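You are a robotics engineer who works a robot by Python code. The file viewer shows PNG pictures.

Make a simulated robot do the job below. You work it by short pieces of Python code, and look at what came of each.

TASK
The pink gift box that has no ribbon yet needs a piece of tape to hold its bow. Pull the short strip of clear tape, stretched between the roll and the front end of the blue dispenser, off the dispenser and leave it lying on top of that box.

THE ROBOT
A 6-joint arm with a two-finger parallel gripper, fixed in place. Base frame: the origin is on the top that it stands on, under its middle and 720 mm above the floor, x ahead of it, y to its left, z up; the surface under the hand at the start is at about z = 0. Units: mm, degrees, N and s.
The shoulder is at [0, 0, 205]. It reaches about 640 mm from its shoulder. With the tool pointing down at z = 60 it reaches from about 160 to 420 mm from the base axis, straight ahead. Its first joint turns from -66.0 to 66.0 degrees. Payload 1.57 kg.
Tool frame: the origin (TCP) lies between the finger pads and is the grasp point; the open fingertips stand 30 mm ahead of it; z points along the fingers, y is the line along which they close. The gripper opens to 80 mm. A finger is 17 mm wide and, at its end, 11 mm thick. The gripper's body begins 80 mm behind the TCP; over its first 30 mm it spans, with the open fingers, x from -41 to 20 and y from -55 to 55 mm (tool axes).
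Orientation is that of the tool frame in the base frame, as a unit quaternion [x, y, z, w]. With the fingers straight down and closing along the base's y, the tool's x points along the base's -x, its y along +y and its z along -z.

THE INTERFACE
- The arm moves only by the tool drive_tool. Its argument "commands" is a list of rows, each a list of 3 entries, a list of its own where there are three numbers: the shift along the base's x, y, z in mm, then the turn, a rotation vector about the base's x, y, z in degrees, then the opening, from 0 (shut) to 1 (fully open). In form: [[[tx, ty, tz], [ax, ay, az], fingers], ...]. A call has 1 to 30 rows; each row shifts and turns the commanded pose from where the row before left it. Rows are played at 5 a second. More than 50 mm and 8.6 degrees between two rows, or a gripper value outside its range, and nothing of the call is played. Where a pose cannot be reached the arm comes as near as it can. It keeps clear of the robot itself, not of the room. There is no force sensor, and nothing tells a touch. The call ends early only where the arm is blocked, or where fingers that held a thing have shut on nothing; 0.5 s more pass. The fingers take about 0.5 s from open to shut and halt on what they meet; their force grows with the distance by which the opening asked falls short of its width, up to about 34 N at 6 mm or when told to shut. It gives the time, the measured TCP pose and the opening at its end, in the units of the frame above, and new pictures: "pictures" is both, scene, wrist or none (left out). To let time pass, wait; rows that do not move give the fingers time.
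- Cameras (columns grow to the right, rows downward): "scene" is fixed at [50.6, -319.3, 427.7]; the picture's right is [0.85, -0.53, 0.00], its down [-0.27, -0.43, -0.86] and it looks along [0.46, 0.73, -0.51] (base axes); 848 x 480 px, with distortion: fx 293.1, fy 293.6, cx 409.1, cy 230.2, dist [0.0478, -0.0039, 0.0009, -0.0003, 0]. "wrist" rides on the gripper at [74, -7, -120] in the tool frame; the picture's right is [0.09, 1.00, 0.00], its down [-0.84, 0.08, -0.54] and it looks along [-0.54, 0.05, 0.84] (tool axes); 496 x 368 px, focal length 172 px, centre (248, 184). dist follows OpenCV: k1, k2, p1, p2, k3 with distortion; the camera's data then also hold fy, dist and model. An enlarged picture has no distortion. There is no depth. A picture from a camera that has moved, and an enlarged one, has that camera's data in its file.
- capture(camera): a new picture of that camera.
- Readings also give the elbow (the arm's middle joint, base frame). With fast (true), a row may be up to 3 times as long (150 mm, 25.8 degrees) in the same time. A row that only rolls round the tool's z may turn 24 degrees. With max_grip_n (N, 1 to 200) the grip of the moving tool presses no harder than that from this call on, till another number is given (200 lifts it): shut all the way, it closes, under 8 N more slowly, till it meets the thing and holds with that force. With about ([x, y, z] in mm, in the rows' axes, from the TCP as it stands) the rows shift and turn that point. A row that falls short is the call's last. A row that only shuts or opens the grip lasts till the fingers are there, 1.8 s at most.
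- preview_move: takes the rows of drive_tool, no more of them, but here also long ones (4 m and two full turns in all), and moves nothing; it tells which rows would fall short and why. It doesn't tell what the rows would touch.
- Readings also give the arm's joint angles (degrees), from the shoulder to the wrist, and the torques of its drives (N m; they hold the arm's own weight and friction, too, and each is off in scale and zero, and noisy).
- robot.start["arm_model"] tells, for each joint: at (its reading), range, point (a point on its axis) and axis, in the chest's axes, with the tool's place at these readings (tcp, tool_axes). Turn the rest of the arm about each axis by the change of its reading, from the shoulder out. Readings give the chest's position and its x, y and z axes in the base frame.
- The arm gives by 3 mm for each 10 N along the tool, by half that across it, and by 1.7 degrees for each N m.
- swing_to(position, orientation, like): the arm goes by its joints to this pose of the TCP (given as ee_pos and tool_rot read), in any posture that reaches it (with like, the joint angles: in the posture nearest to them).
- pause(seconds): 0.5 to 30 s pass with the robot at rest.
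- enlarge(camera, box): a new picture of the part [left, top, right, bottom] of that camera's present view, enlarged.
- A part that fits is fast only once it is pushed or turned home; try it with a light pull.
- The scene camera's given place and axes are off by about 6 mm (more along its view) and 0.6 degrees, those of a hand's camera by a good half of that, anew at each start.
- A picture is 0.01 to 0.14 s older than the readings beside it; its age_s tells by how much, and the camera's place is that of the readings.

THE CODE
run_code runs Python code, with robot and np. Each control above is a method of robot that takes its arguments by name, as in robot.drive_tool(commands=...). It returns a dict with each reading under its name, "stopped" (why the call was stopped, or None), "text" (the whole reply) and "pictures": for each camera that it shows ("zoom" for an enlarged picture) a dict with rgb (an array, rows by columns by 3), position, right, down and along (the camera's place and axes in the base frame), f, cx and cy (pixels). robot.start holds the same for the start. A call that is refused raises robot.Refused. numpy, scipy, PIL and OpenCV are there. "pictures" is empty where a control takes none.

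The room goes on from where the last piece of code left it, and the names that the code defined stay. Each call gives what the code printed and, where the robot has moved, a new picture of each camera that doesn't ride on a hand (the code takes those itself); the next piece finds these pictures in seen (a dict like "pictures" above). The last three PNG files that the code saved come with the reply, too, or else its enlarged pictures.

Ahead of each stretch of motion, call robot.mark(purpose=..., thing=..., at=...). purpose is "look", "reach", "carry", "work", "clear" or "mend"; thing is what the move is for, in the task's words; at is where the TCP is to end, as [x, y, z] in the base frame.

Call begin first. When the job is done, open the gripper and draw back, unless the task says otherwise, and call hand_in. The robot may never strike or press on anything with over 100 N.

Request:
begin()

```text
The code runs in /workdir/runs/start0.
time: 0.0
ee_pos: [280.4, 10.1, 218.0]
tool_rot: [0.0, 1.0, 0.001, 0.0]
opening: 79.8
joint angles: [-10.3, 15.5, 0.0, 77.1, 0.0, 87.4, 10.3]
joint torques: [-0.05, -3.96, 0.21, -2.36, -0.49, -0.01, 0.05]
elbow: [80.5, 14.3, 416.8]
chest position: [0.1, -0.8, 206.6]
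chest axes: [[1.0, 0.0002, 0.0], [-0.0002, 1.0, 0.0], [0.0, 0.0, 1.0]]
at 0 s; pictures: scene
```

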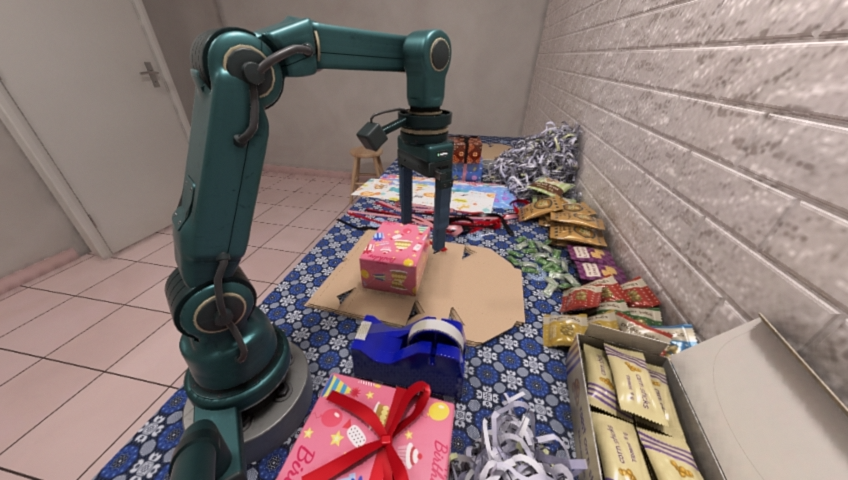

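```python
from PIL import Image
print({k:v for k,v in robot.start.items() if k not in('pictures',)})
def save(p,name,s=1):
    im=Image.fromarray(p['rgb'])
    if s!=1: im=im.resize((int(im.width*s),int(im.height*s)),Image.LANCZOS)
    im.save(name)
def meta(p): return {k:v for k,v in p.items() if k!='rgb'}
r=robot.enlarge(camera='scene',box=[340,295,480,400]); z1=r['pictures']['zoom']; save(z1,'z1.png'); print(meta(z1),z1['rgb'].shape)
r=robot.enlarge(camera='scene',box=[330,205,470,310]); z2=r['pictures']['zoom']; save(z2,'z2.png'); print(meta(z2))
r=robot.capture(camera='wrist'); w0=r['pictures']['wrist']; save(w0,'w0.png',2); print(meta(w0))
print(meta(robot.start['pictures']['scene']))
```

```text
{'stopped': None, 'text': 'time: 0.0\nee_pos: [280.4, 10.1, 218.0]\ntool_rot: [0.0, 1.0, 0.001, 0.0]\nopening: 79.8\njoint angles: [-10.3, 15.5, 0.0, 77.1, 0.0, 87.4, 10.3]\njoint torques: [-0.05, -3.96, 0.21, -2.36, -0.49, -0.01, 0.05]\nelbow: [80.5, 14.3, 416.8]\nchest position: [0.1, -0.8, 206.6]\nchest axes: [[1.0, 0.0002, 0.0], [-0.0002, 1.0, 0.0], [0.0, 0.0, 1.0]]', 'time': 0.0, 'ee_pos': [280.4, 10.1, 218.0], 'tool_rot': [0.0, 1.0, 0.001, 0.0], 'opening': 79.8, 'joint angles': [-10.3, 15.5, 0.0, 77.1, 0.0, 87.4, 10.3], 'joint torques': [-0.05, -3.96, 0.21, -2.36, -0.49, -0.01, 0.05], 'elbow': [80.5, 14.3, 416.8], 'chest position': [0.1, -0.8, 206.6], 'chest axes': [[1.0, 0.0002, 0.0], [-0.0002, 1.0, 0.0], [0.0, 0.0, 1.0]], 'arm_model': {'at': [-10.32, 15.49, 0.0, 77.12, -0.01, 87.4, 10.31], 'range': [[-64.0, 64.0], [-84.0, 118.0], [0.0, 0.0], [2.0, 147.0], [-164.0, 164.0], [-115.0, 115.0], [-172.0, 172.0]], 'point': [[0.0, 0.0, -105.0], [0.0, 0.0, 0.0], [17.9, 3.3, 65.6], [81.8, 14.9, 212.3], [143.6, 26.2, 233.0], [280.0, 9.9, 227.0], [280.0, 9.9, 168.0]], 'axis':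 [[0.0, 0.0, -1.0], [-0.1792, 0.9838, 0.0], [0.0, 0.0, 0.0], [-0.1792, 0.9838, 0.0], [0.9828, 0.179, -0.0454], [-0.1792, 0.9838, -0.0001], [0.0001, -0.0001, -1.0]], 'slides': [False, False, False, False, False, False, False], 'tcp': [280.0, 9.9, 13.0], 'tool_axes': [[-1.0, -0.0002, -0.0001], [-0.0002, 1.0, -0.0001], [0.0001, -0.0001, -1.0]]}}
{'position': array([  50.6, -319.3,  427.7]), 'right': array([ 0.8481, -0.5299,  0.    ]), 'down': array([-0.2696, -0.4315, -0.8609]), 'along': array([ 0.4561,  0.7301, -0.5088]), 'f': 1378.8, 'cx': 419.7, 'cy': -302.7, 'age_s': 0.04} (482, 848, 3)
{'position': array([  50.6, -319.3,  427.7]), 'right': array([ 0.8481, -0.5299,  0.    ]), 'down': array([-0.2696, -0.4315, -0.8609]), 'along': array([ 0.4561,  0.7301, -0.5088]), 'f': 1352.0, 'cx': 465.5, 'cy': 116.0, 'age_s': 0.04}
{'position': array([207. ,   3. , 338.3]), 'right': array([-0.0937,  0.9956,  0.001 ]), 'down': array([0.8362, 0.0782, 0.5428]), 'along': array([ 0.5403,  0.0516, -0.8398]), 'f': 171.7, 'cx': 248.0, 'cy': 184.0, 'age_s': 0.041}
{'position': array([  50.6, -319.3,  427.7]), 'right': array([ 0.8481, -0.5299,  0.    ]), 'down': array([-0.2696, -0.4315, -0.8609]), 'along': array([ 0.4561,  0.7301, -0.5088]), 'f': 293.1, 'cx': 409.1, 'cy': 230.2, 'fy': 293.6, 'dist': array([ 0.0478, -0.0039,  0.0009, -0.0003,  0.    ]), 'model': 'radial', 'age_s': 0.04}
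at 0 s; pictures: z1.png, z2.png, w0.png
```

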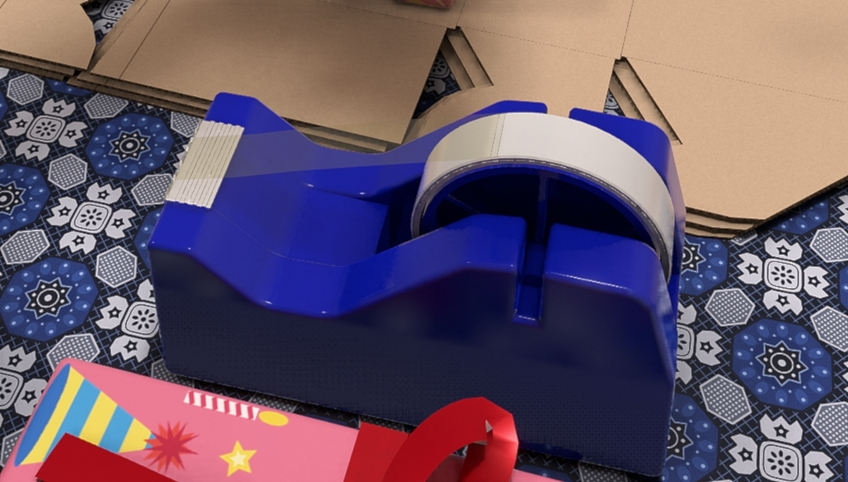

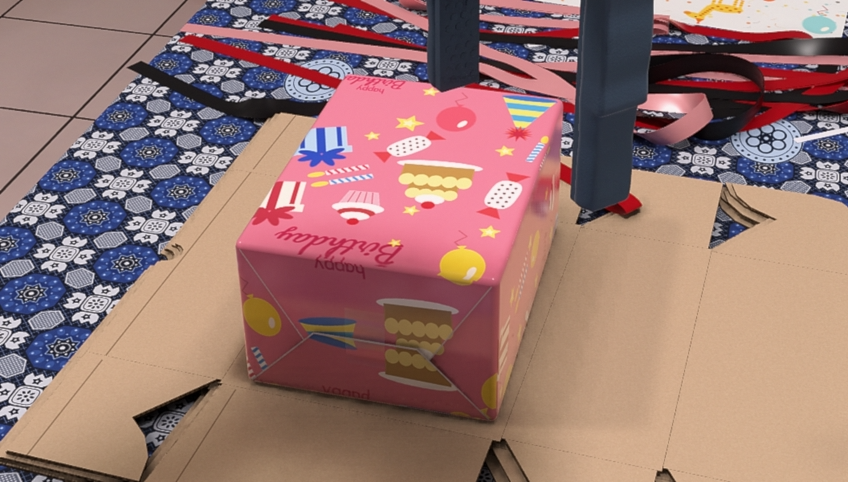

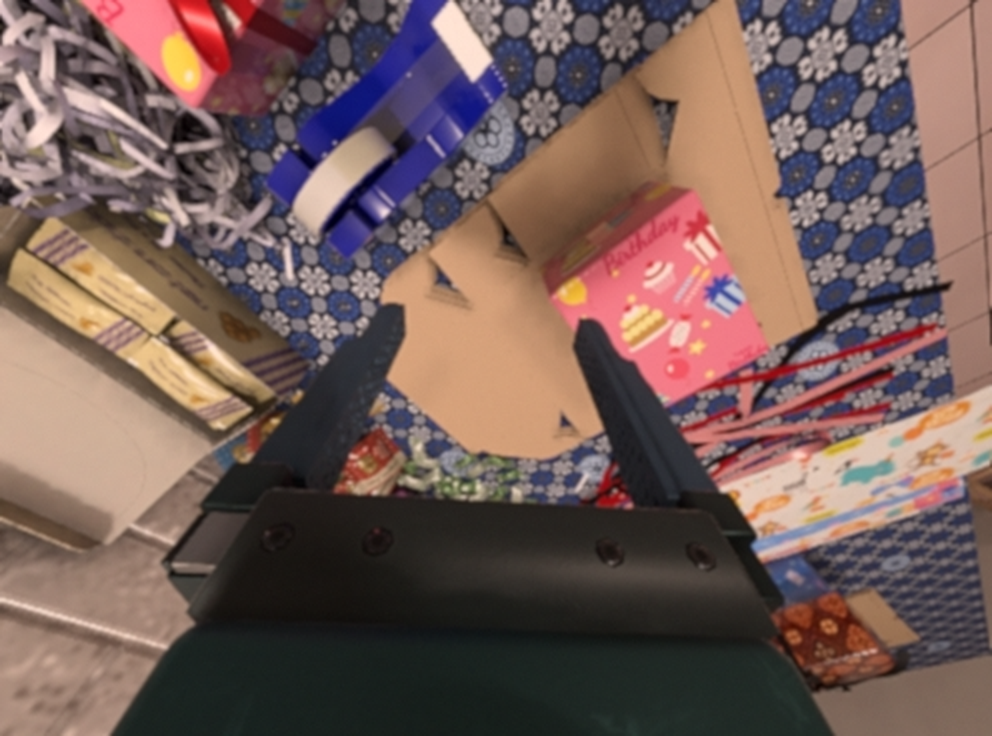

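```python
r=robot.enlarge(camera='scene',box=[345,305,435,365]); z3=r['pictures']['zoom']; save(z3,'z3.png',1.5); print(meta(z3),z3['rgb'].shape)
r=robot.enlarge(camera='wrist',box=[120,0,280,135]); z4=r['pictures']['zoom']; save(z4,'z4.png',2); print(meta(z4),z4['rgb'].shape)
r=robot.enlarge(camera='wrist',box=[250,75,410,215]); z5=r['pictures']['zoom']; save(z5,'z5.png',2); print(meta(z5),z5['rgb'].shape)
```

```text
{'position': array([  50.6, -319.3,  427.7]), 'right': array([ 0.8481, -0.5299,  0.    ]), 'down': array([-0.2696, -0.4315, -0.8609]), 'along': array([ 0.4561,  0.7301, -0.5088]), 'f': 2398.1, 'cx': 578.7, 'cy': -606.9, 'age_s': 0.04} (482, 848, 3)
{'position': array([207. ,   3. , 338.3]), 'right': array([-0.0937,  0.9956,  0.001 ]), 'down': array([0.8362, 0.0782, 0.5428]), 'along': array([ 0.5403,  0.0516, -0.8398]), 'f': 467.9, 'cx': 378.8, 'cy': 501.6, 'age_s': 0.041} (368, 496, 3)
{'position': array([207. ,   3. , 338.3]), 'right': array([-0.0937,  0.9956,  0.001 ]), 'down': array([0.8362, 0.0782, 0.5428]), 'along': array([ 0.5403,  0.0516, -0.8398]), 'f': 451.2, 'cx': 32.5, 'cy': 286.5, 'age_s': 0.041} (368, 496, 3)
at 0 s; pictures: z3.png, z4.png, z5.png
```

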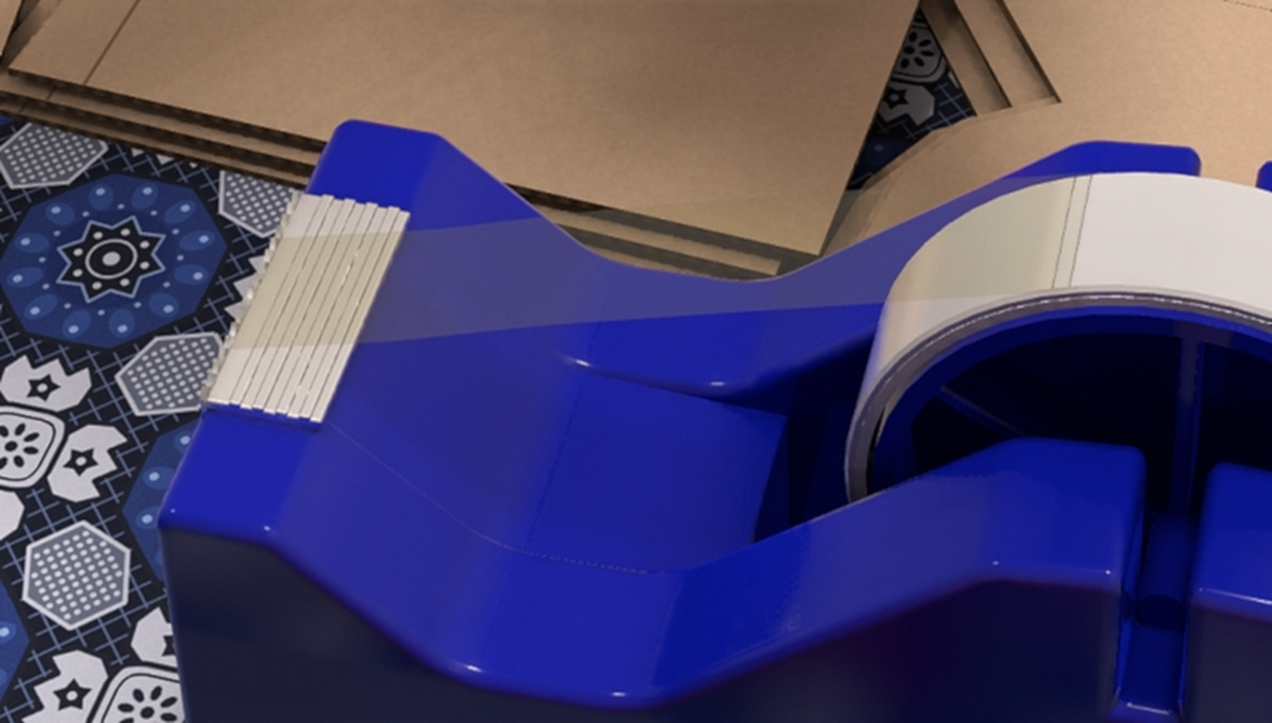

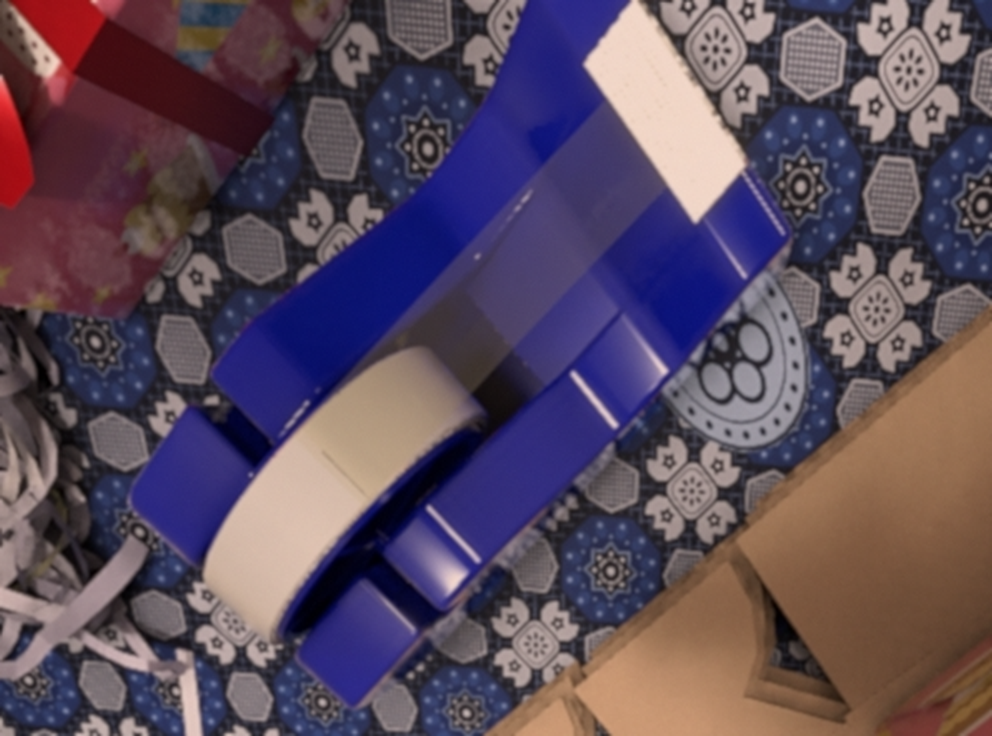

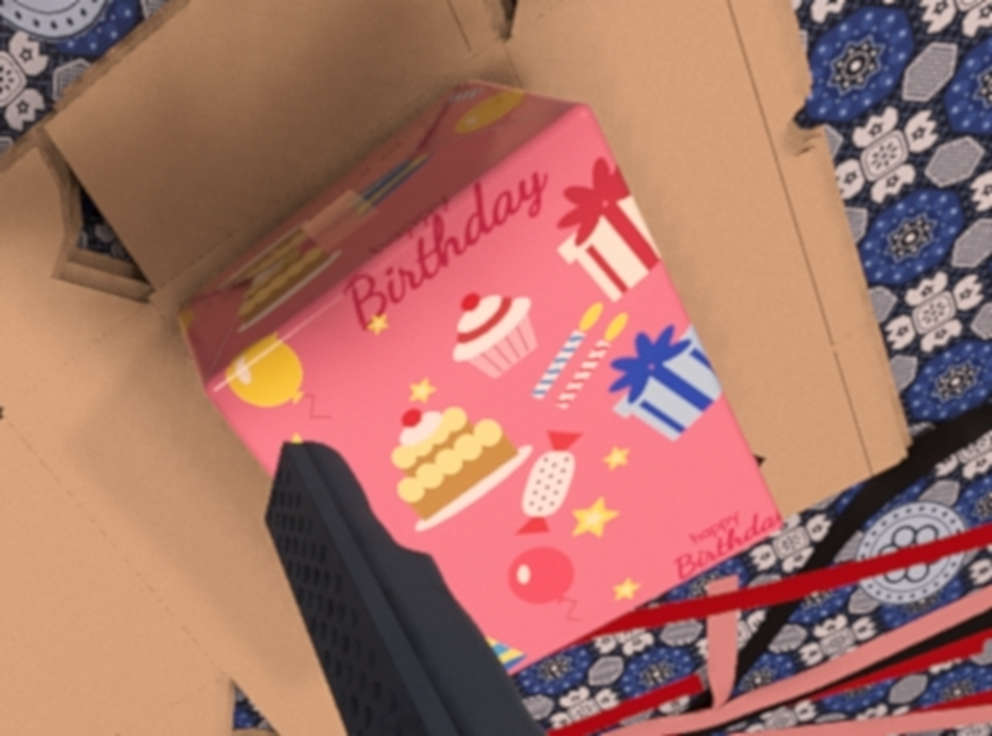

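```python
def ray(p,u,v,s=1):
    u=(u+0.5)/s-0.5; v=(v+0.5)/s-0.5
    d=p['along']+p['right']*(u-p['cx'])/p['f']+p['down']*(v-p['cy'])/p['f']
    return np.array(p['position'],float), d/np.linalg.norm(d)
def tri(*rs):
    A=np.zeros((3,3));b=np.zeros(3)
    for o,d in rs:
        M=np.eye(3)-np.outer(d,d);A+=M;b+=M@o
    x=np.linalg.solve(A,b)
    return x,[round(float(np.linalg.norm(np.cross(x-o,d))),2) for o,d in rs]
def onz(r,z):
    o,d=r; return o+d*(z-o[2])/d[2]
def proj(p,X,s=1):
    d=np.array(X,float)-p['position']
    u=p['cx']+p['f']*(d@p['right'])/(d@p['along']); v=p['cy']+p['f']*(d@p['down'])/(d@p['along'])
    return np.array([(u+.5)*s-.5,(v+.5)*s-.5])
np.set_printoptions(precision=1,suppress=True)
pairs={
'plate inner near':((321,422),(585,63)),
'plate inner far':((409,212),(696,221)),
'plate outer far':((302,194),(747,162)),
'tape plate near':((356,343),(608,100)),
'tape plate far':((402,231),(669,186)),
'tape roll near':((1053,288),(313,443)),
'tape roll far':((1076,176),(370,499)),
'front far corner':((343,122),(792,236)),
'far shoulder':((440,133),(745,279)),
'far slot front':((1198,150),(443,610)),
}
P={}
for k,(a,b) in pairs.items():
    x,e=tri(ray(z3,*a,1.5),ray(z4,*b,2));P[k]=x;print(k,x,e)
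pairs={'box near-left':((237,245),(590,104)),'box near-right':((497,281),(208,388)),'box far-left':((345,77),(783,527)),
'cherry':((428,204),(411,417)),'cherry2':((352,222),(470,301)),'balloon':((455,119),(541,575)),'star':((409,123),(595,518)),'bottom near right':((495,422),(180,312)),'card notch':((220,381),(505,38))}
for k,(a,b) in pairs.items():
    x,e=tri(ray(z2,*a),ray(z5,*b,2));P[k]=x;print(k,x,e)
for uv in [(165,370),(660,478)]: print(onz(ray(z1,*uv),0))
```

```text
plate inner near [150.5 -37.5  68.4] [1.49, 1.49]
plate inner far [173.8 -13.1  67.9] [1.36, 1.36]
plate outer far [163.1  -2.8  67.7] [1.03, 1.03]
tape plate near [157.2 -32.3  73. ] [0.84, 0.84]
tape plate far [169.6 -19.2  72.7] [0.79, 0.79]
tape roll near [221.4 -90.8 101.8] [2.85, 2.85]
tape roll far [231.5 -79.7 103.5] [2.19, 2.19]
front far corner [174.1   8.6  64.5] [1.23, 1.23]
far shoulder [183.3  -1.5  66.4] [0.92, 0.92]
far slot front [256.9 -70.9  85.6] [2.27, 2.27]
box near-left [219.  138.3  80.6] [0.35, 0.35]
box near-right [301.3  55.3  81.9] [1.05, 1.05]
box far-left [336.4 260.9  72. ] [0.47, 0.47]
cherry [304.5 117.8  83.1] [0.72, 0.72]
cherry2 [269.1 124.2  82.5] [0.63, 0.63]
balloon [358.2 181.4  79. ] [0.98, 0.98]
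star [336.  190.9  78.6] [0.17, 0.17]
bottom near right [302.1  55.8   2.3] [1.4, 1.4]
card notch [206.4 144.    4.4] [0.15, 0.15]
[127.9 -35.    0. ]
[ 244.3 -150.4    0. ]
at 0 s; pictures: none, as the robot has not moved
```

```python
r=robot.enlarge(camera='scene',box=[350,314,395,344]); z6=r['pictures']['zoom']; save(z6,'z6.png',1.5); print(meta(z6))
r=robot.enlarge(camera='scene',box=[390,310,435,340]); z7=r['pictures']['zoom']; save(z7,'z7.png',1.5); print(meta(z7))
r=robot.enlarge(camera='wrist',box=[155,0,255,95]); z8=r['pictures']['zoom']; save(z8,'z8.png',2.5); print(meta(z8))
```

```text
{'position': array([  50.6, -319.3,  427.7]), 'right': array([ 0.8, -0.5,  0. ]), 'down': array([-0.3, -0.4, -0.9]), 'along': array([ 0.5,  0.7, -0.5]), 'f': 4636.4, 'cx': 998.9, 'cy': -1307.4, 'age_s': 0.04}
{'position': array([  50.6, -319.3,  427.7]), 'right': array([ 0.8, -0.5,  0. ]), 'down': array([-0.3, -0.4, -0.9]), 'along': array([ 0.5,  0.7, -0.5]), 'f': 4636.4, 'cx': 369.9, 'cy': -1246.4, 'age_s': 0.04}
{'position': array([207. ,   3. , 338.3]), 'right': array([-0.1,  1. ,  0. ]), 'down': array([0.8, 0.1, 0.5]), 'along': array([ 0.5,  0.1, -0.8]), 'f': 664.9, 'cx': 414.6, 'cy': 712.8, 'age_s': 0.041}
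at 0 s; pictures: z6.png, z7.png, z8.png
```

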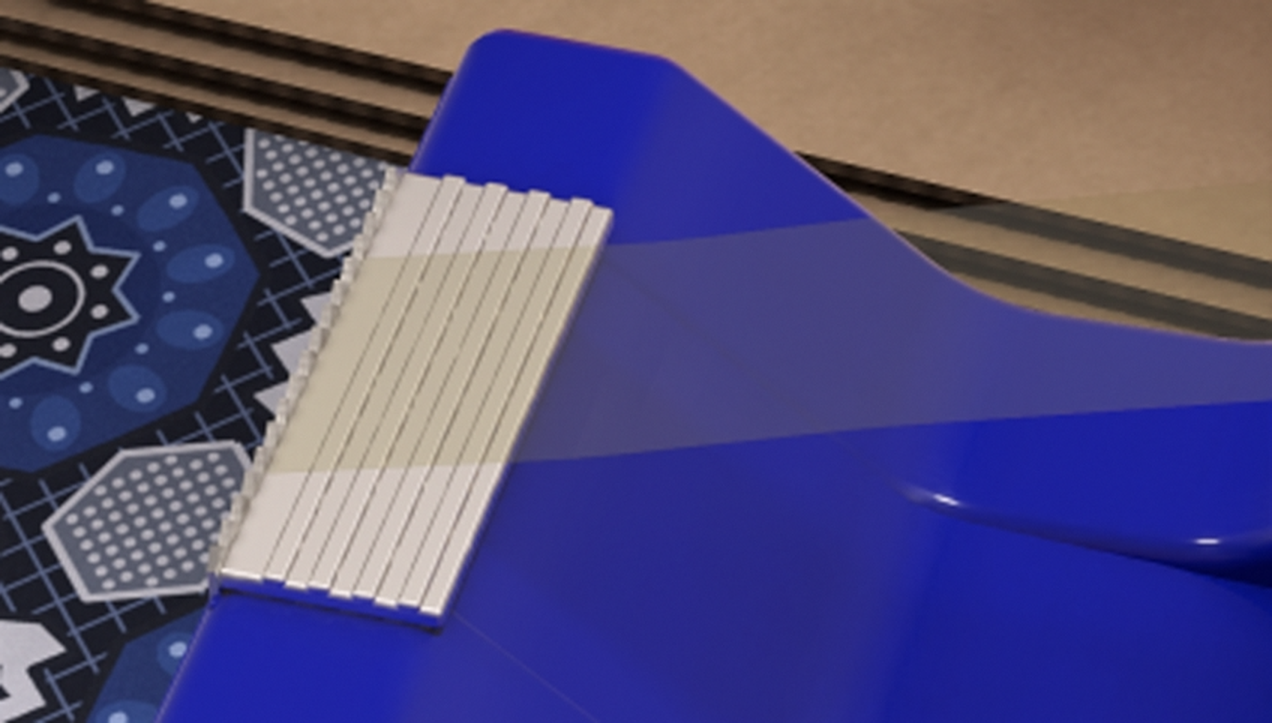

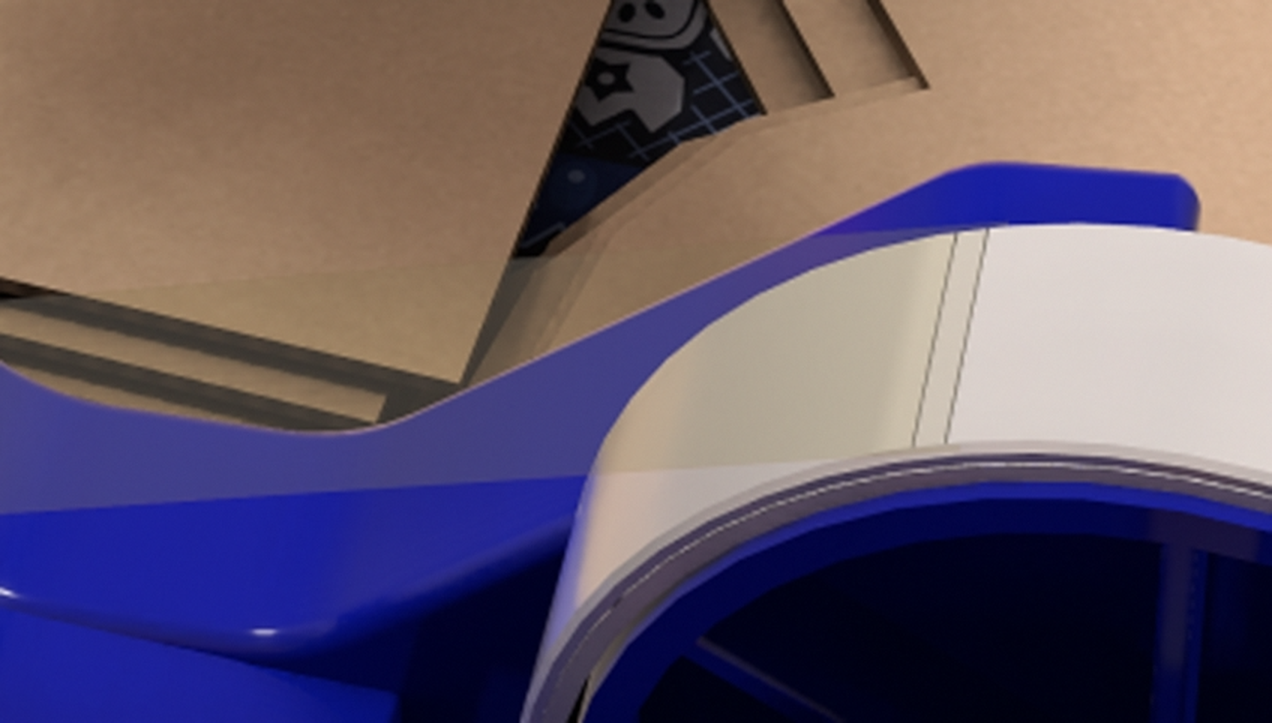

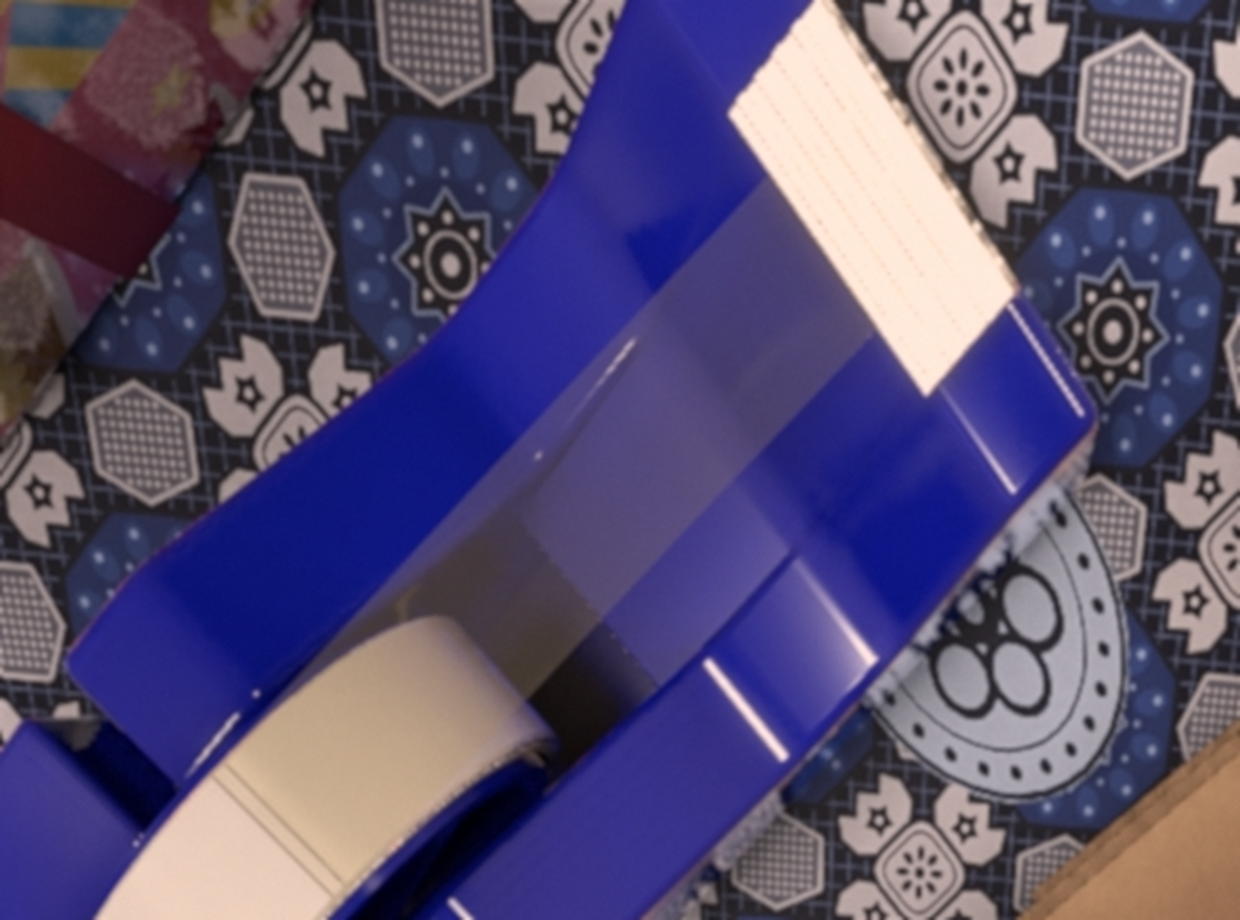

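```python
from scipy.spatial.transform import Rotation as Rot
from PIL import ImageDraw
np.set_printoptions(precision=2,suppress=True)
def overlay(p,name,pts,s=2,lines=()):
    im=Image.fromarray(p['rgb']); im=im.resize((int(im.width*s),int(im.height*s)),Image.LANCZOS); d=ImageDraw.Draw(im)
    for X in pts:
        u,v=proj(p,X,s); d.ellipse([u-3,v-3,u+3,v+3],outline=(0,255,0))
    for A,B in lines:
        d.line([tuple(proj(p,A,s)),tuple(proj(p,B,s))],fill=(255,255,0))
    im.save(name)
cur=robot.start
p0=np.array(cur['ee_pos']);R0=Rot.from_quat(cur['tool_rot'])
def tips(p,R,o): return [p+R.apply([x,sg*(o/2+t),30]) for x in(-8.5,8.5) for sg in(-1,1) for t in (0,11)]
r=robot.enlarge(camera='scene',box=[385,185,465,260]); f1=r['pictures']['zoom']; overlay(f1,'f1.png',tips(p0,R0,79.8),1.5)
r=robot.enlarge(camera='wrist',box=[160,135,336,235]); f2=r['pictures']['zoom']; overlay(f2,'f2.png',tips(p0,R0,79.8),2.5)
for k,(pa,a,b) in {'roll far end':(z7,(989,229),(328,917)),'roll near end':(z7,(946,442),(203,788)),'roll near l1':(z7,(914,447),(224,765)),'roll near l2':(z7,(946,442),(213,776)),'roll far l1':(z7,(957,233),(346,890)),'roll far l2':(z7,(989,229),(337,900)),
  'pl in near':(z6,(443,614),(728,112)),'pl in far':(z6,(613,210),(926,397)),'pl out far':(z6,(398,171),(1016,294)),'valley far':(z6,(905,485),(797,558)),'valley far2':(z7,(270,660),(706,658))}.items():
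    print(k,*tri(ray(pa,*a,1.5),ray(z8,*b,2.5)))
for uv in [(258,473),(355,260)]: print(onz(ray(z6,*uv,1.5),68.5))
for uv in [(237,245),(497,281),(345,77),(563,99)]: print(onz(ray(z2,*uv),81))
for uv in [(590,104),(208,388),(783,527)]: print(onz(ray(z5,*uv,2),81))
```

```text
roll far end [233.92 -81.62 104.66] [3.42, 3.42]
roll near end [221.5  -94.38 105.74] [3.09, 3.09]
roll near l1 [219.69 -92.47 104.18] [2.3, 2.3]
roll near l2 [221.   -93.68 104.97] [2.21, 2.21]
roll far l1 [231.73 -79.84 103.45] [2.45, 2.45]
roll far l2 [233.06 -80.98 104.01] [2.26, 2.26]
pl in near [150.62 -37.67  68.57] [1.48, 1.48]
pl in far [174.12 -13.14  67.69] [1.51, 1.51]
pl out far [163.31  -2.67  67.82] [1.53, 1.53]
valley far [188.88 -30.28  49.41] [3.97, 3.97]
valley far2 [203.   -44.22  46.35] [2.57, 2.57]
[143.92 -20.61  68.5 ]
[156.27  -7.89  68.5 ]
[219.   137.43  81.  ]
[300.77  56.33  81.  ]
[328.76 246.47  81.  ]
[413.09 166.18  81.  ]
[218.65 138.25  81.  ]
[302.65  55.14  81.  ]
[332.45 252.05  81.  ]
at 0 s; pictures: f1.png, f2.png
```

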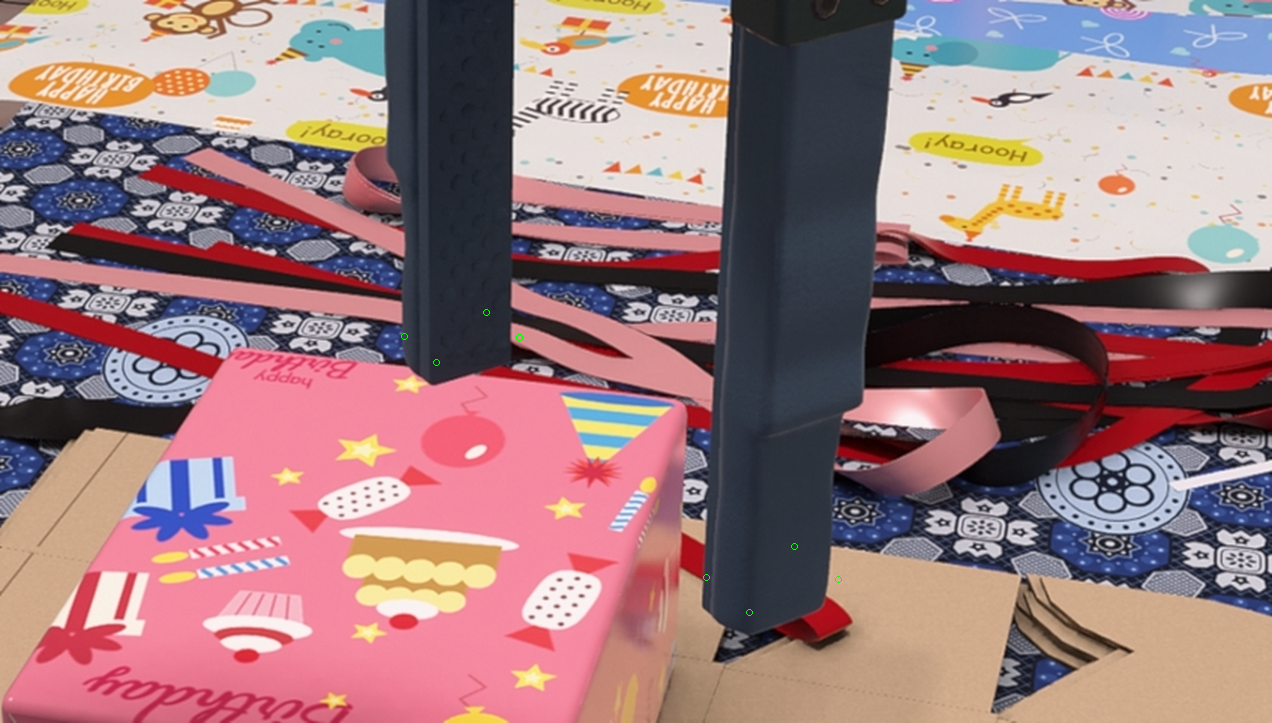

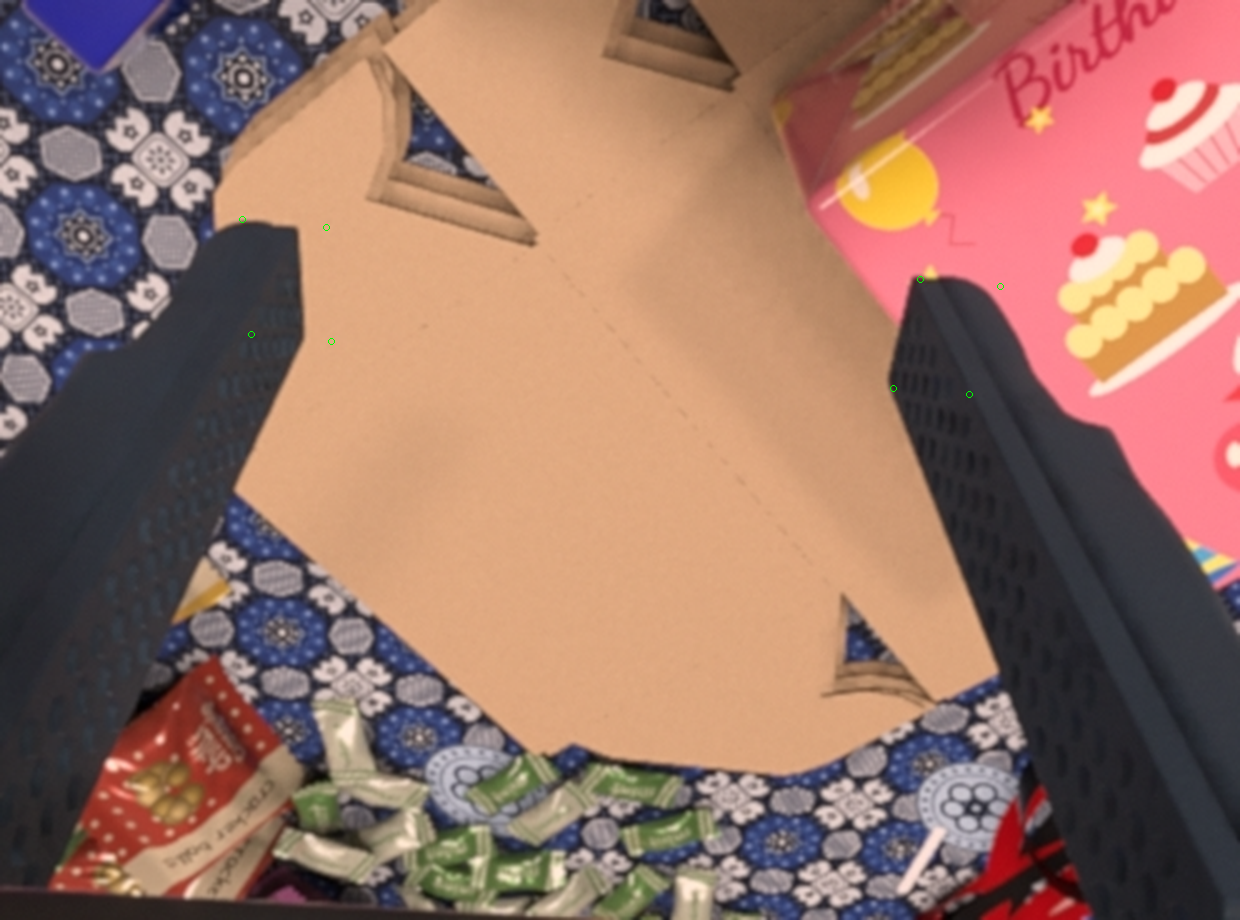

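```python
from scipy.optimize import least_squares
def is_scene(p): return np.linalg.norm(np.array(p['position'])-[50.6,-319.3,427.7])<1
def corr(p,c):
    q=dict(p); cc=c[:6] if is_scene(p) else c[6:12]
    M=np.array([p['right'],p['down'],p['along']]).T
    q['position']=p['position']+M@cc[:3]
    M2=M@Rot.from_rotvec(np.radians(cc[3:])).as_matrix()
    q['right'],q['down'],q['along']=M2.T
    return q
obs={ # name: [(pic,(u,v),scale)]
'rn1':[(z7,(914,447),1.5),(z8,(224,765),2.5)],'rn2':[(z7,(946,442),1.5),(z8,(213,776),2.5)],
'rf1':[(z7,(957,233),1.5),(z8,(346,890),2.5)],'rf2':[(z7,(989,229),1.5),(z8,(337,900),2.5)],
'pin':[(z6,(443,614),1.5),(z8,(728,112),2.5)],'pif':[(z6,(613,210),1.5),(z8,(926,397),2.5)],'pof':[(z6,(398,171),1.5),(z8,(1016,294),2.5)],
'ch':[(f1,(403,621),1.5),(f2,(1084,246),2.5)],'ch2':[(f1,(246,655),1.5),(f2,(1163,90),2.5)],
'st1':[(f1,(369,633),1.5),(f2,(1098,209),2.5)],'st2':[(f1,(365,450),1.5),(z5,(595,518),2)],'st3':[(f1,(288,476),1.5),(z5,(616,458),2)],'st4':[(f1,(410,384),1.5),(z5,(626,590),2)],
'notch':[(z2,(220,381),1),(z5,(505,38),2)],'notch2':[(z7,(929,88),1.5),(f2,(606,53),2.5)],
'T1':[(z3,(111,259),1.5),(z8,(1112,331),2.5)],
}
del obs['T1'], obs['notch2']
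known=[(f2,(297,229),2.5,p0+R0.apply([8.5,-39.9,30])),(f2,(304,338),2.5,p0+R0.apply([-8.5,-39.9,30])),(f2,(914,277),2.5,p0+R0.apply([8.5,39.9,30])),(f2,(888,383),2.5,p0+R0.apply([-8.5,39.9,30])),
(f1,(431,385),1.5,p0+R0.apply([8.5,39.9,30])),(f1,(511,362),1.5,p0+R0.apply([-8.5,39.9,30])),(f1,(703,605),1.5,p0+R0.apply([8.5,-39.9,30]))]
def solve():
    names=list(obs)
    X0=np.array([tri(*[ray(p,*uv,s) for p,uv,s in obs[n]])[0] for n in names])
    def res(v):
        c=v[:12];X=v[12:].reshape(-1,3)
        r=list(c/np.array([3,3,6,.4,.4,.4,2,2,3,.25,.25,.25]))
        def e(p,uv,s,x,sig):
            q=corr(p,c); d=(x-q['position'])@q['along']
            return (proj(q,x,s)-uv)/s/p['f']*d/sig
        for n,x in zip(names,X):
            for p,uv,s in obs[n]: r+=list(e(p,uv,s,x,.35))
        for p,uv,s,x in known: r+=list(e(p,uv,s,x,.35))
        zs=np.array([X[names.index(n)][2] for n in('ch','ch2','st1','st2','st3','st4')]); r+=list((zs-zs.mean())/.3)
        zs=np.array([X[names.index(n)][2] for n in('pin','pif')]); r+=list((zs-zs.mean())/.2)
        return np.array(r)
    s=least_squares(res,np.r_[np.zeros(12),X0.ravel()])
    print('cost',s.cost,'n',len(s.fun),'max',np.abs(s.fun).max()); print(s.x[:12])
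    return s.x[:12],dict(zip(names,s.x[12:].reshape(-1,3)))
C,X=solve()
for k in X: print(k,X[k])
zp=X['pin'][2]+.5
e1,e2=[onz(ray(corr(z6,C),*uv,1.5),zp) for uv in [(258,473),(355,260)]]
A=(e1+e2)/2;B=(X['rn2']+X['rf2'])/2
print(e1,e2,A,B,np.linalg.norm(B-A),np.linalg.norm(e1-e2),np.degrees(np.arctan2(*(B-A)[[1,0]])),np.degrees(np.arcsin((B-A)[2]/np.linalg.norm(B-A))))
```

```text
cost 17.182458437308973 n 90 max 1.8767413940291495
[ 2.18 -0.99  7.16  0.37 -0.11 -0.43  2.4  -0.33  4.84 -0.01 -0.08  0.46]
rn1 [222.76 -87.6  106.01]
rn2 [224.02 -88.81 106.81]
rf1 [234.54 -75.25 105.61]
rf2 [235.82 -76.39 106.19]
pin [155.1  -33.49  70.61]
pif [178.21  -9.62  70.59]
pof [167.66   0.73  70.51]
ch [304.06 115.44  90.53]
ch2 [269.88 121.41  90.53]
st1 [295.72 115.78  90.45]
st2 [332.02 181.87  90.47]
st3 [311.3  180.02  90.57]
st4 [356.98 203.    90.55]
notch [209.8  143.01  11.1 ]
[149.54 -17.9   71.11] [161.72  -5.13  71.11] [155.63 -11.52  71.11] [229.92 -82.6  106.5 ] 108.74315597478824 17.64383146807257 -43.73391248520268 18.996174680063078
at 0 s; pictures: none, as the robot has not moved
```

```python
Rdown=Rot.from_quat([0,1,0,0])
def orient(yaw,tilt): # tool z leans toward heading yaw by tilt
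    return Rot.from_euler('z',yaw,degrees=True)*Rot.from_euler('y',-tilt,degrees=True)*Rdown
def rows_from(poses,start):
    p,R=start;rows=[]
    for q,S,g in poses:
        rows.append([[float(x) for x in q-p],[float(x) for x in np.degrees((S*R.inv()).as_rotvec())],float(g)]);p,R=q,S
    return rows
def ease(t): return t*t*(3-2*t)
def seg(p,R,g,q,S,h,n,ctrl=None,e=ease):
    rv=(S*R.inv()).as_rotvec();out=[]
    for i in range(1,n+1):
        t=e(i/n)
        if ctrl is None: x=p+(q-p)*t
        else:
            pts=[p]+[np.array(c,float) for c in ctrl]+[q]
            while len(pts)>1: pts=[a+(b-a)*t for a,b in zip(pts[:-1],pts[1:])]
            x=pts[0]
        out.append((x,Rot.from_rotvec(rv*t)*R,g+(h-g)*t))
    return out
am=robot.start['arm_model'];chest=np.array([0,0,205.])
def fk(q):
    T=np.eye(4);pts=[]
    for i in range(7):
        ax=np.array(am['axis'][i]);pt=np.array(am['point'][i])
        pts.append(T[:3,:3]@pt+T[:3,3]+chest)
        Rr=Rot.from_rotvec(ax*np.radians(q[i]-am['at'][i])).as_matrix();M=np.eye(4);M[:3,:3]=Rr;M[:3,3]=pt-Rr@pt;T=T@M
    return T[:3,:3]@am['tcp']+T[:3,3]+chest,Rot.from_matrix(T[:3,:3]@np.array(am['tool_axes']).T),pts
def ik(p,R):
    def f(q):
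        a,b,_=fk(q);return np.r_[a-p,200*(b*R.inv()).as_rotvec(),q[2]]
    s=least_squares(f,np.array(am['at']));return s.x,round(s.cost,2)
M=(A+B)/2
for tilt in (0,10,14,19):
    Rg=orient(-43.7,tilt);zt=Rg.apply([0,0,1]);pg=M-25*zt;pp=pg-45*zt
    print(tilt,pg,ik(pg,Rg),ik(pp,Rg),'cam',pg+Rg.apply([74,-7,-120]))
    print(robot.preview_move(commands=rows_from([(pp,Rg,.5),(pg,Rg,.5)],(p0,R0)))['text'])
    Rp=orient(45,tilt-19);pl=np.array([312,148,88])-30*Rp.apply([0,0,1]);print('place',ik(pl,Rp),ik(pl+[0,0,40],Rp))
```

```text
0 [192.77 -47.06 113.81] (array([  1.97,   1.49,   0.  , 127.51,  -0.  ,  51.02,  41.73]), np.float64(0.0)) (array([  1.97,  -3.61,   0.  , 118.5 ,  -0.  ,  65.12,  41.73]), np.float64(0.0)) cam [134.44  -0.99 233.81]
every row is in reach
place (array([-34.73,  68.52,   0.  ,  13.61,  -3.99, 114.97, -11.5 ]), np.float64(34.46)) (array([-35.  ,  63.02,  -0.  ,  13.68,  -4.44, 118.7 , -11.8 ]), np.float64(155.98))
10 [189.63 -44.06 113.43] (array([ -7.53,  -6.87,   0.  , 139.97, -11.86,  41.22,  59.77]), np.float64(0.0)) (array([ -9.91, -14.2 ,  -0.  , 131.62,  -9.6 ,  56.99,  58.46]), np.float64(0.0)) cam [117.05  15.63 218.75]
every row is in reach
place (array([-33.38,  48.25,  -0.  ,  51.88,  -1.81,  88.71, -11.44]), np.float64(0.0)) (array([-33.38,  49.48,  -0.  ,  37.65,  -1.85, 101.69, -11.85]), np.float64(0.0))
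14 [188.4  -42.88 113.06] (array([-11.96,  -9.82,  -0.  , 145.18, -18.86,  38.18,  69.88]), np.float64(0.0)) (array([-16.01, -18.03,   0.  , 136.87, -14.79,  54.93,  67.58]), np.float64(0.0)) cam [110.67  21.72 211.6 ]
every row is in reach
place (array([-32.84,  42.38,   0.  ,  62.36,  -1.07,  80.17, -11.93]), np.float64(0.0)) (array([-32.84,  41.9 ,  -0.  ,  51.46,  -1.06,  91.55, -12.14]), np.float64(0.0))
19 [186.89 -41.43 112.44] (array([-17.74, -12.98,  -0.  , 151.66, -29.4 ,  35.63,  84.68]), np.float64(0.0)) (array([-24.76, -22.23,  -0.  , 143.27, -22.03,  53.87,  80.76]), np.float64(0.0)) cam [103.22  28.84 201.81]
would fall short: row 2 (row 2: joint 3 at its end (1 is at the shoulder); short by 24.0 mm and 0.0 degrees; another posture of the arm reaches the last pose)
place (array([-32.1 ,  36.23,  -0.  ,  73.21,  -0.  ,  70.58, -12.9 ]), np.float64(0.0)) (array([-32.1 ,  34.72,   0.  ,  64.01,  -0.  ,  81.28, -12.9 ]), np.float64(0.0))
at 0 s; pictures: scene
```

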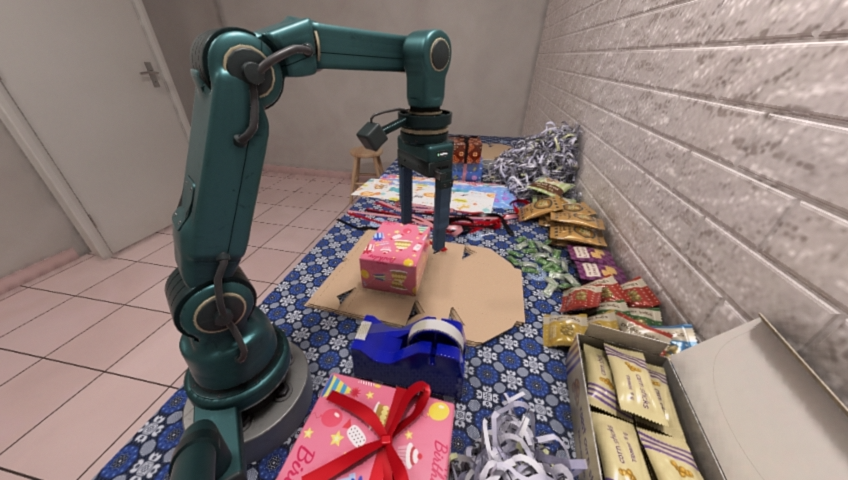

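```python
YAW=-43.7;TILT=12
Rg=orient(YAW,TILT);zt=Rg.apply([0,0,1]);pg=M-25*zt;pp=pg-28*zt
path=seg(p0,R0,1,pp,Rg,.45,11,ctrl=[pp-45*zt])
rows=rows_from(path,(p0,R0))
print(max(np.linalg.norm(r[0]) for r in rows),max(np.linalg.norm(r[1]) for r in rows))
pv=robot.preview_move(commands=rows)['text'];print(pv)
if pv.startswith('every'):
    robot.mark(purpose='reach',thing='short strip of clear tape',at=[float(x) for x in pg])
    cur=robot.drive_tool(commands=rows,pictures='wrist');print(cur['text']);cmd=(pp,Rg);print(pp,Rg.as_quat())
    p1=np.array(cur['ee_pos']);R1=Rot.from_quat(cur['tool_rot'])
    strip=[(e1,X['rn2']),(e2,X['rf2'])]
    g1=robot.enlarge(camera='scene',box=[340,280,450,360])['pictures']['zoom']; overlay(corr(g1,C),'g1.png',tips(p1,R1,cur['opening']),1.5)
    g2=robot.enlarge(camera='wrist',box=[175,75,325,235])['pictures']['zoom']; overlay(corr(g2,C),'g2.png',tips(p1,R1,cur['opening'])+[e1,e2]+list(X.values()),2.5)
    w1=cur['pictures']['wrist'];save(w1,'w1.png',2)
```

```text
21.412137498433072 6.153657969646153
every row is in reach
time: 2.6
ee_pos: [185.6, -39.7, 140.5]
tool_rot: [0.37, 0.923, -0.041, 0.094]
opening: 37.0
joint angles: [-11.7, -13.3, 0.0, 137.3, -12.8, 50.2, 63.0]
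joint torques: [0.3, -1.01, 0.19, -2.24, -0.41, -0.18, 0.02]
elbow: [-27.7, -2.6, 432.1]
joints allow a turn about the tool's z of: [110.0, -230.0]
chest position: [0.1, -0.8, 206.6]
chest axes: [[1.0, 0.0, 0.0], [0.0, 1.0, 0.0], [0.0, 0.0, 1.0]]
[184.81 -39.44 140.65] [ 0.37  0.92 -0.04  0.1 ]
at 3 s; pictures: scene, g1.png, g2.png, w1.png
```

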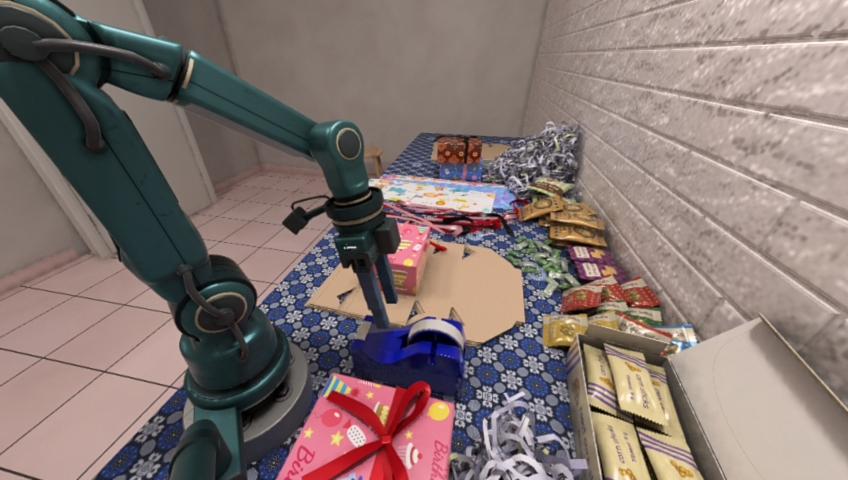

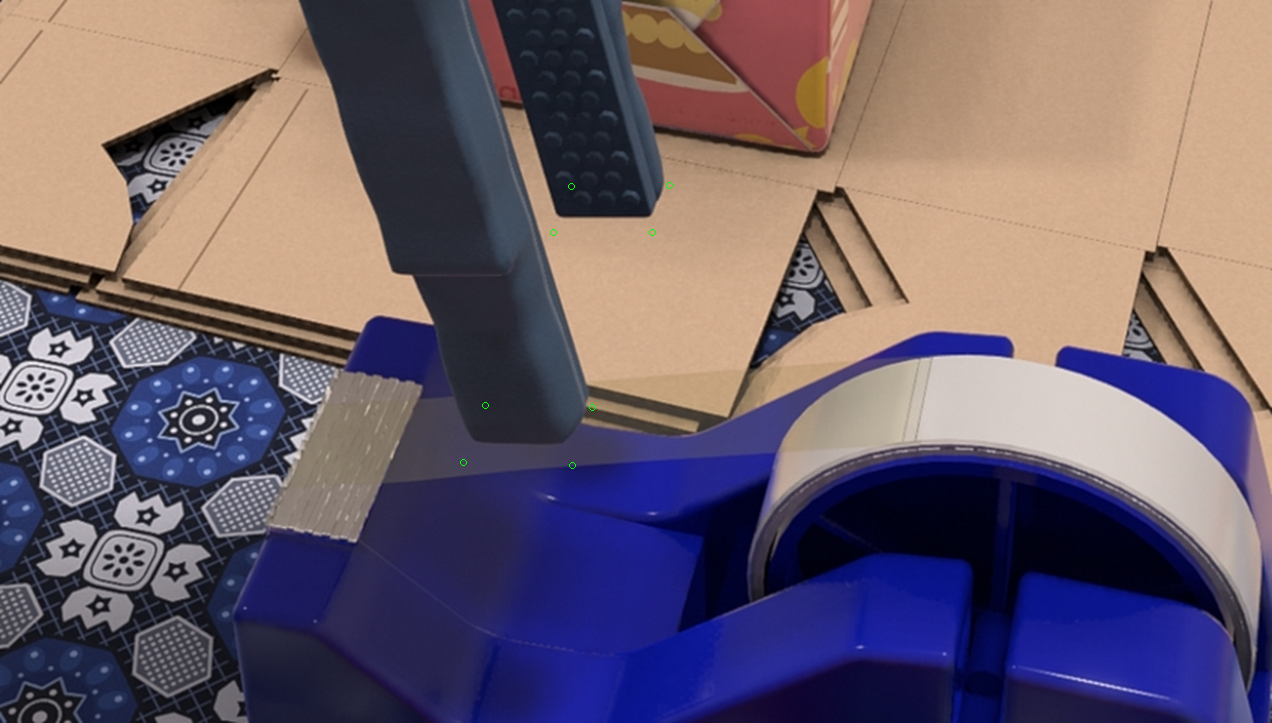

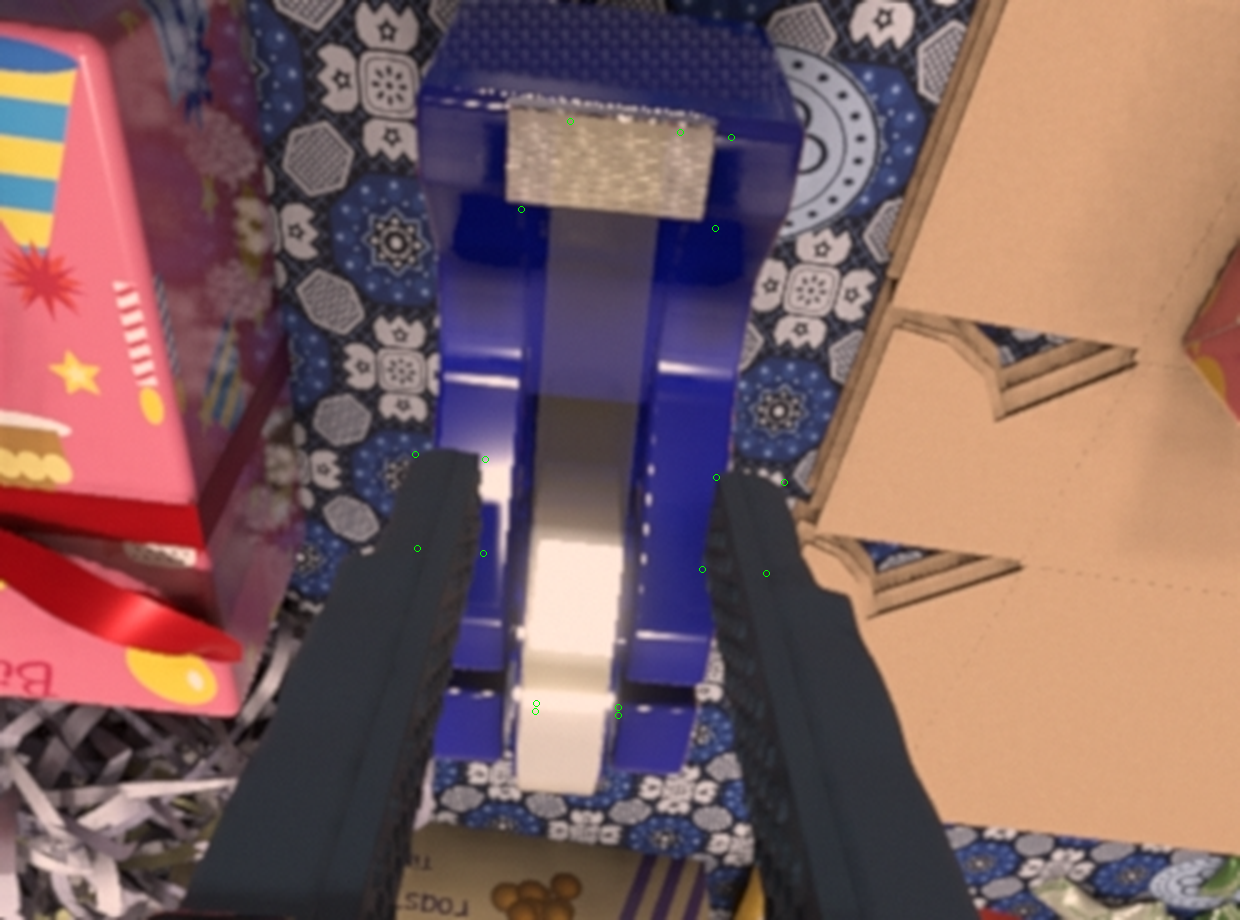

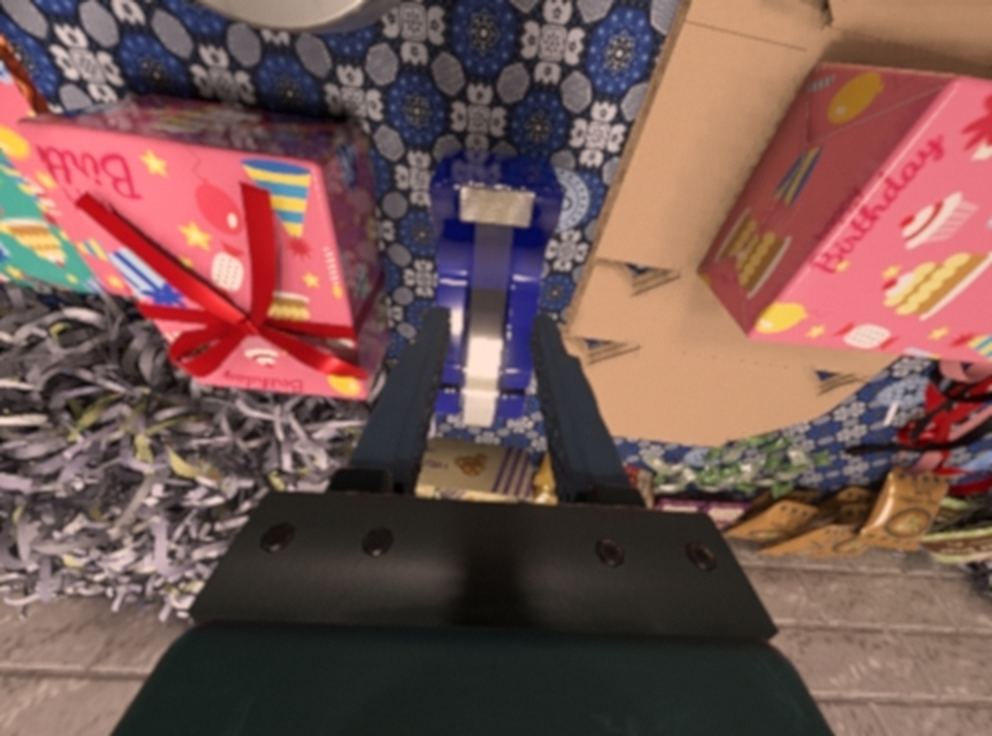

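```python
g3=robot.enlarge(camera='wrist',box=[340,20,496,190])['pictures']['zoom']; save(g3,'g3.png',2.5)
g4=robot.enlarge(camera='wrist',box=[205,140,285,220])['pictures']['zoom']; save(g4,'g4.png',2.5)
g5=robot.enlarge(camera='wrist',box=[205,80,285,160])['pictures']['zoom']; save(g5,'g5.png',2.5)
```

```text
at 3 s; pictures: g3.png, g4.png, g5.png
```

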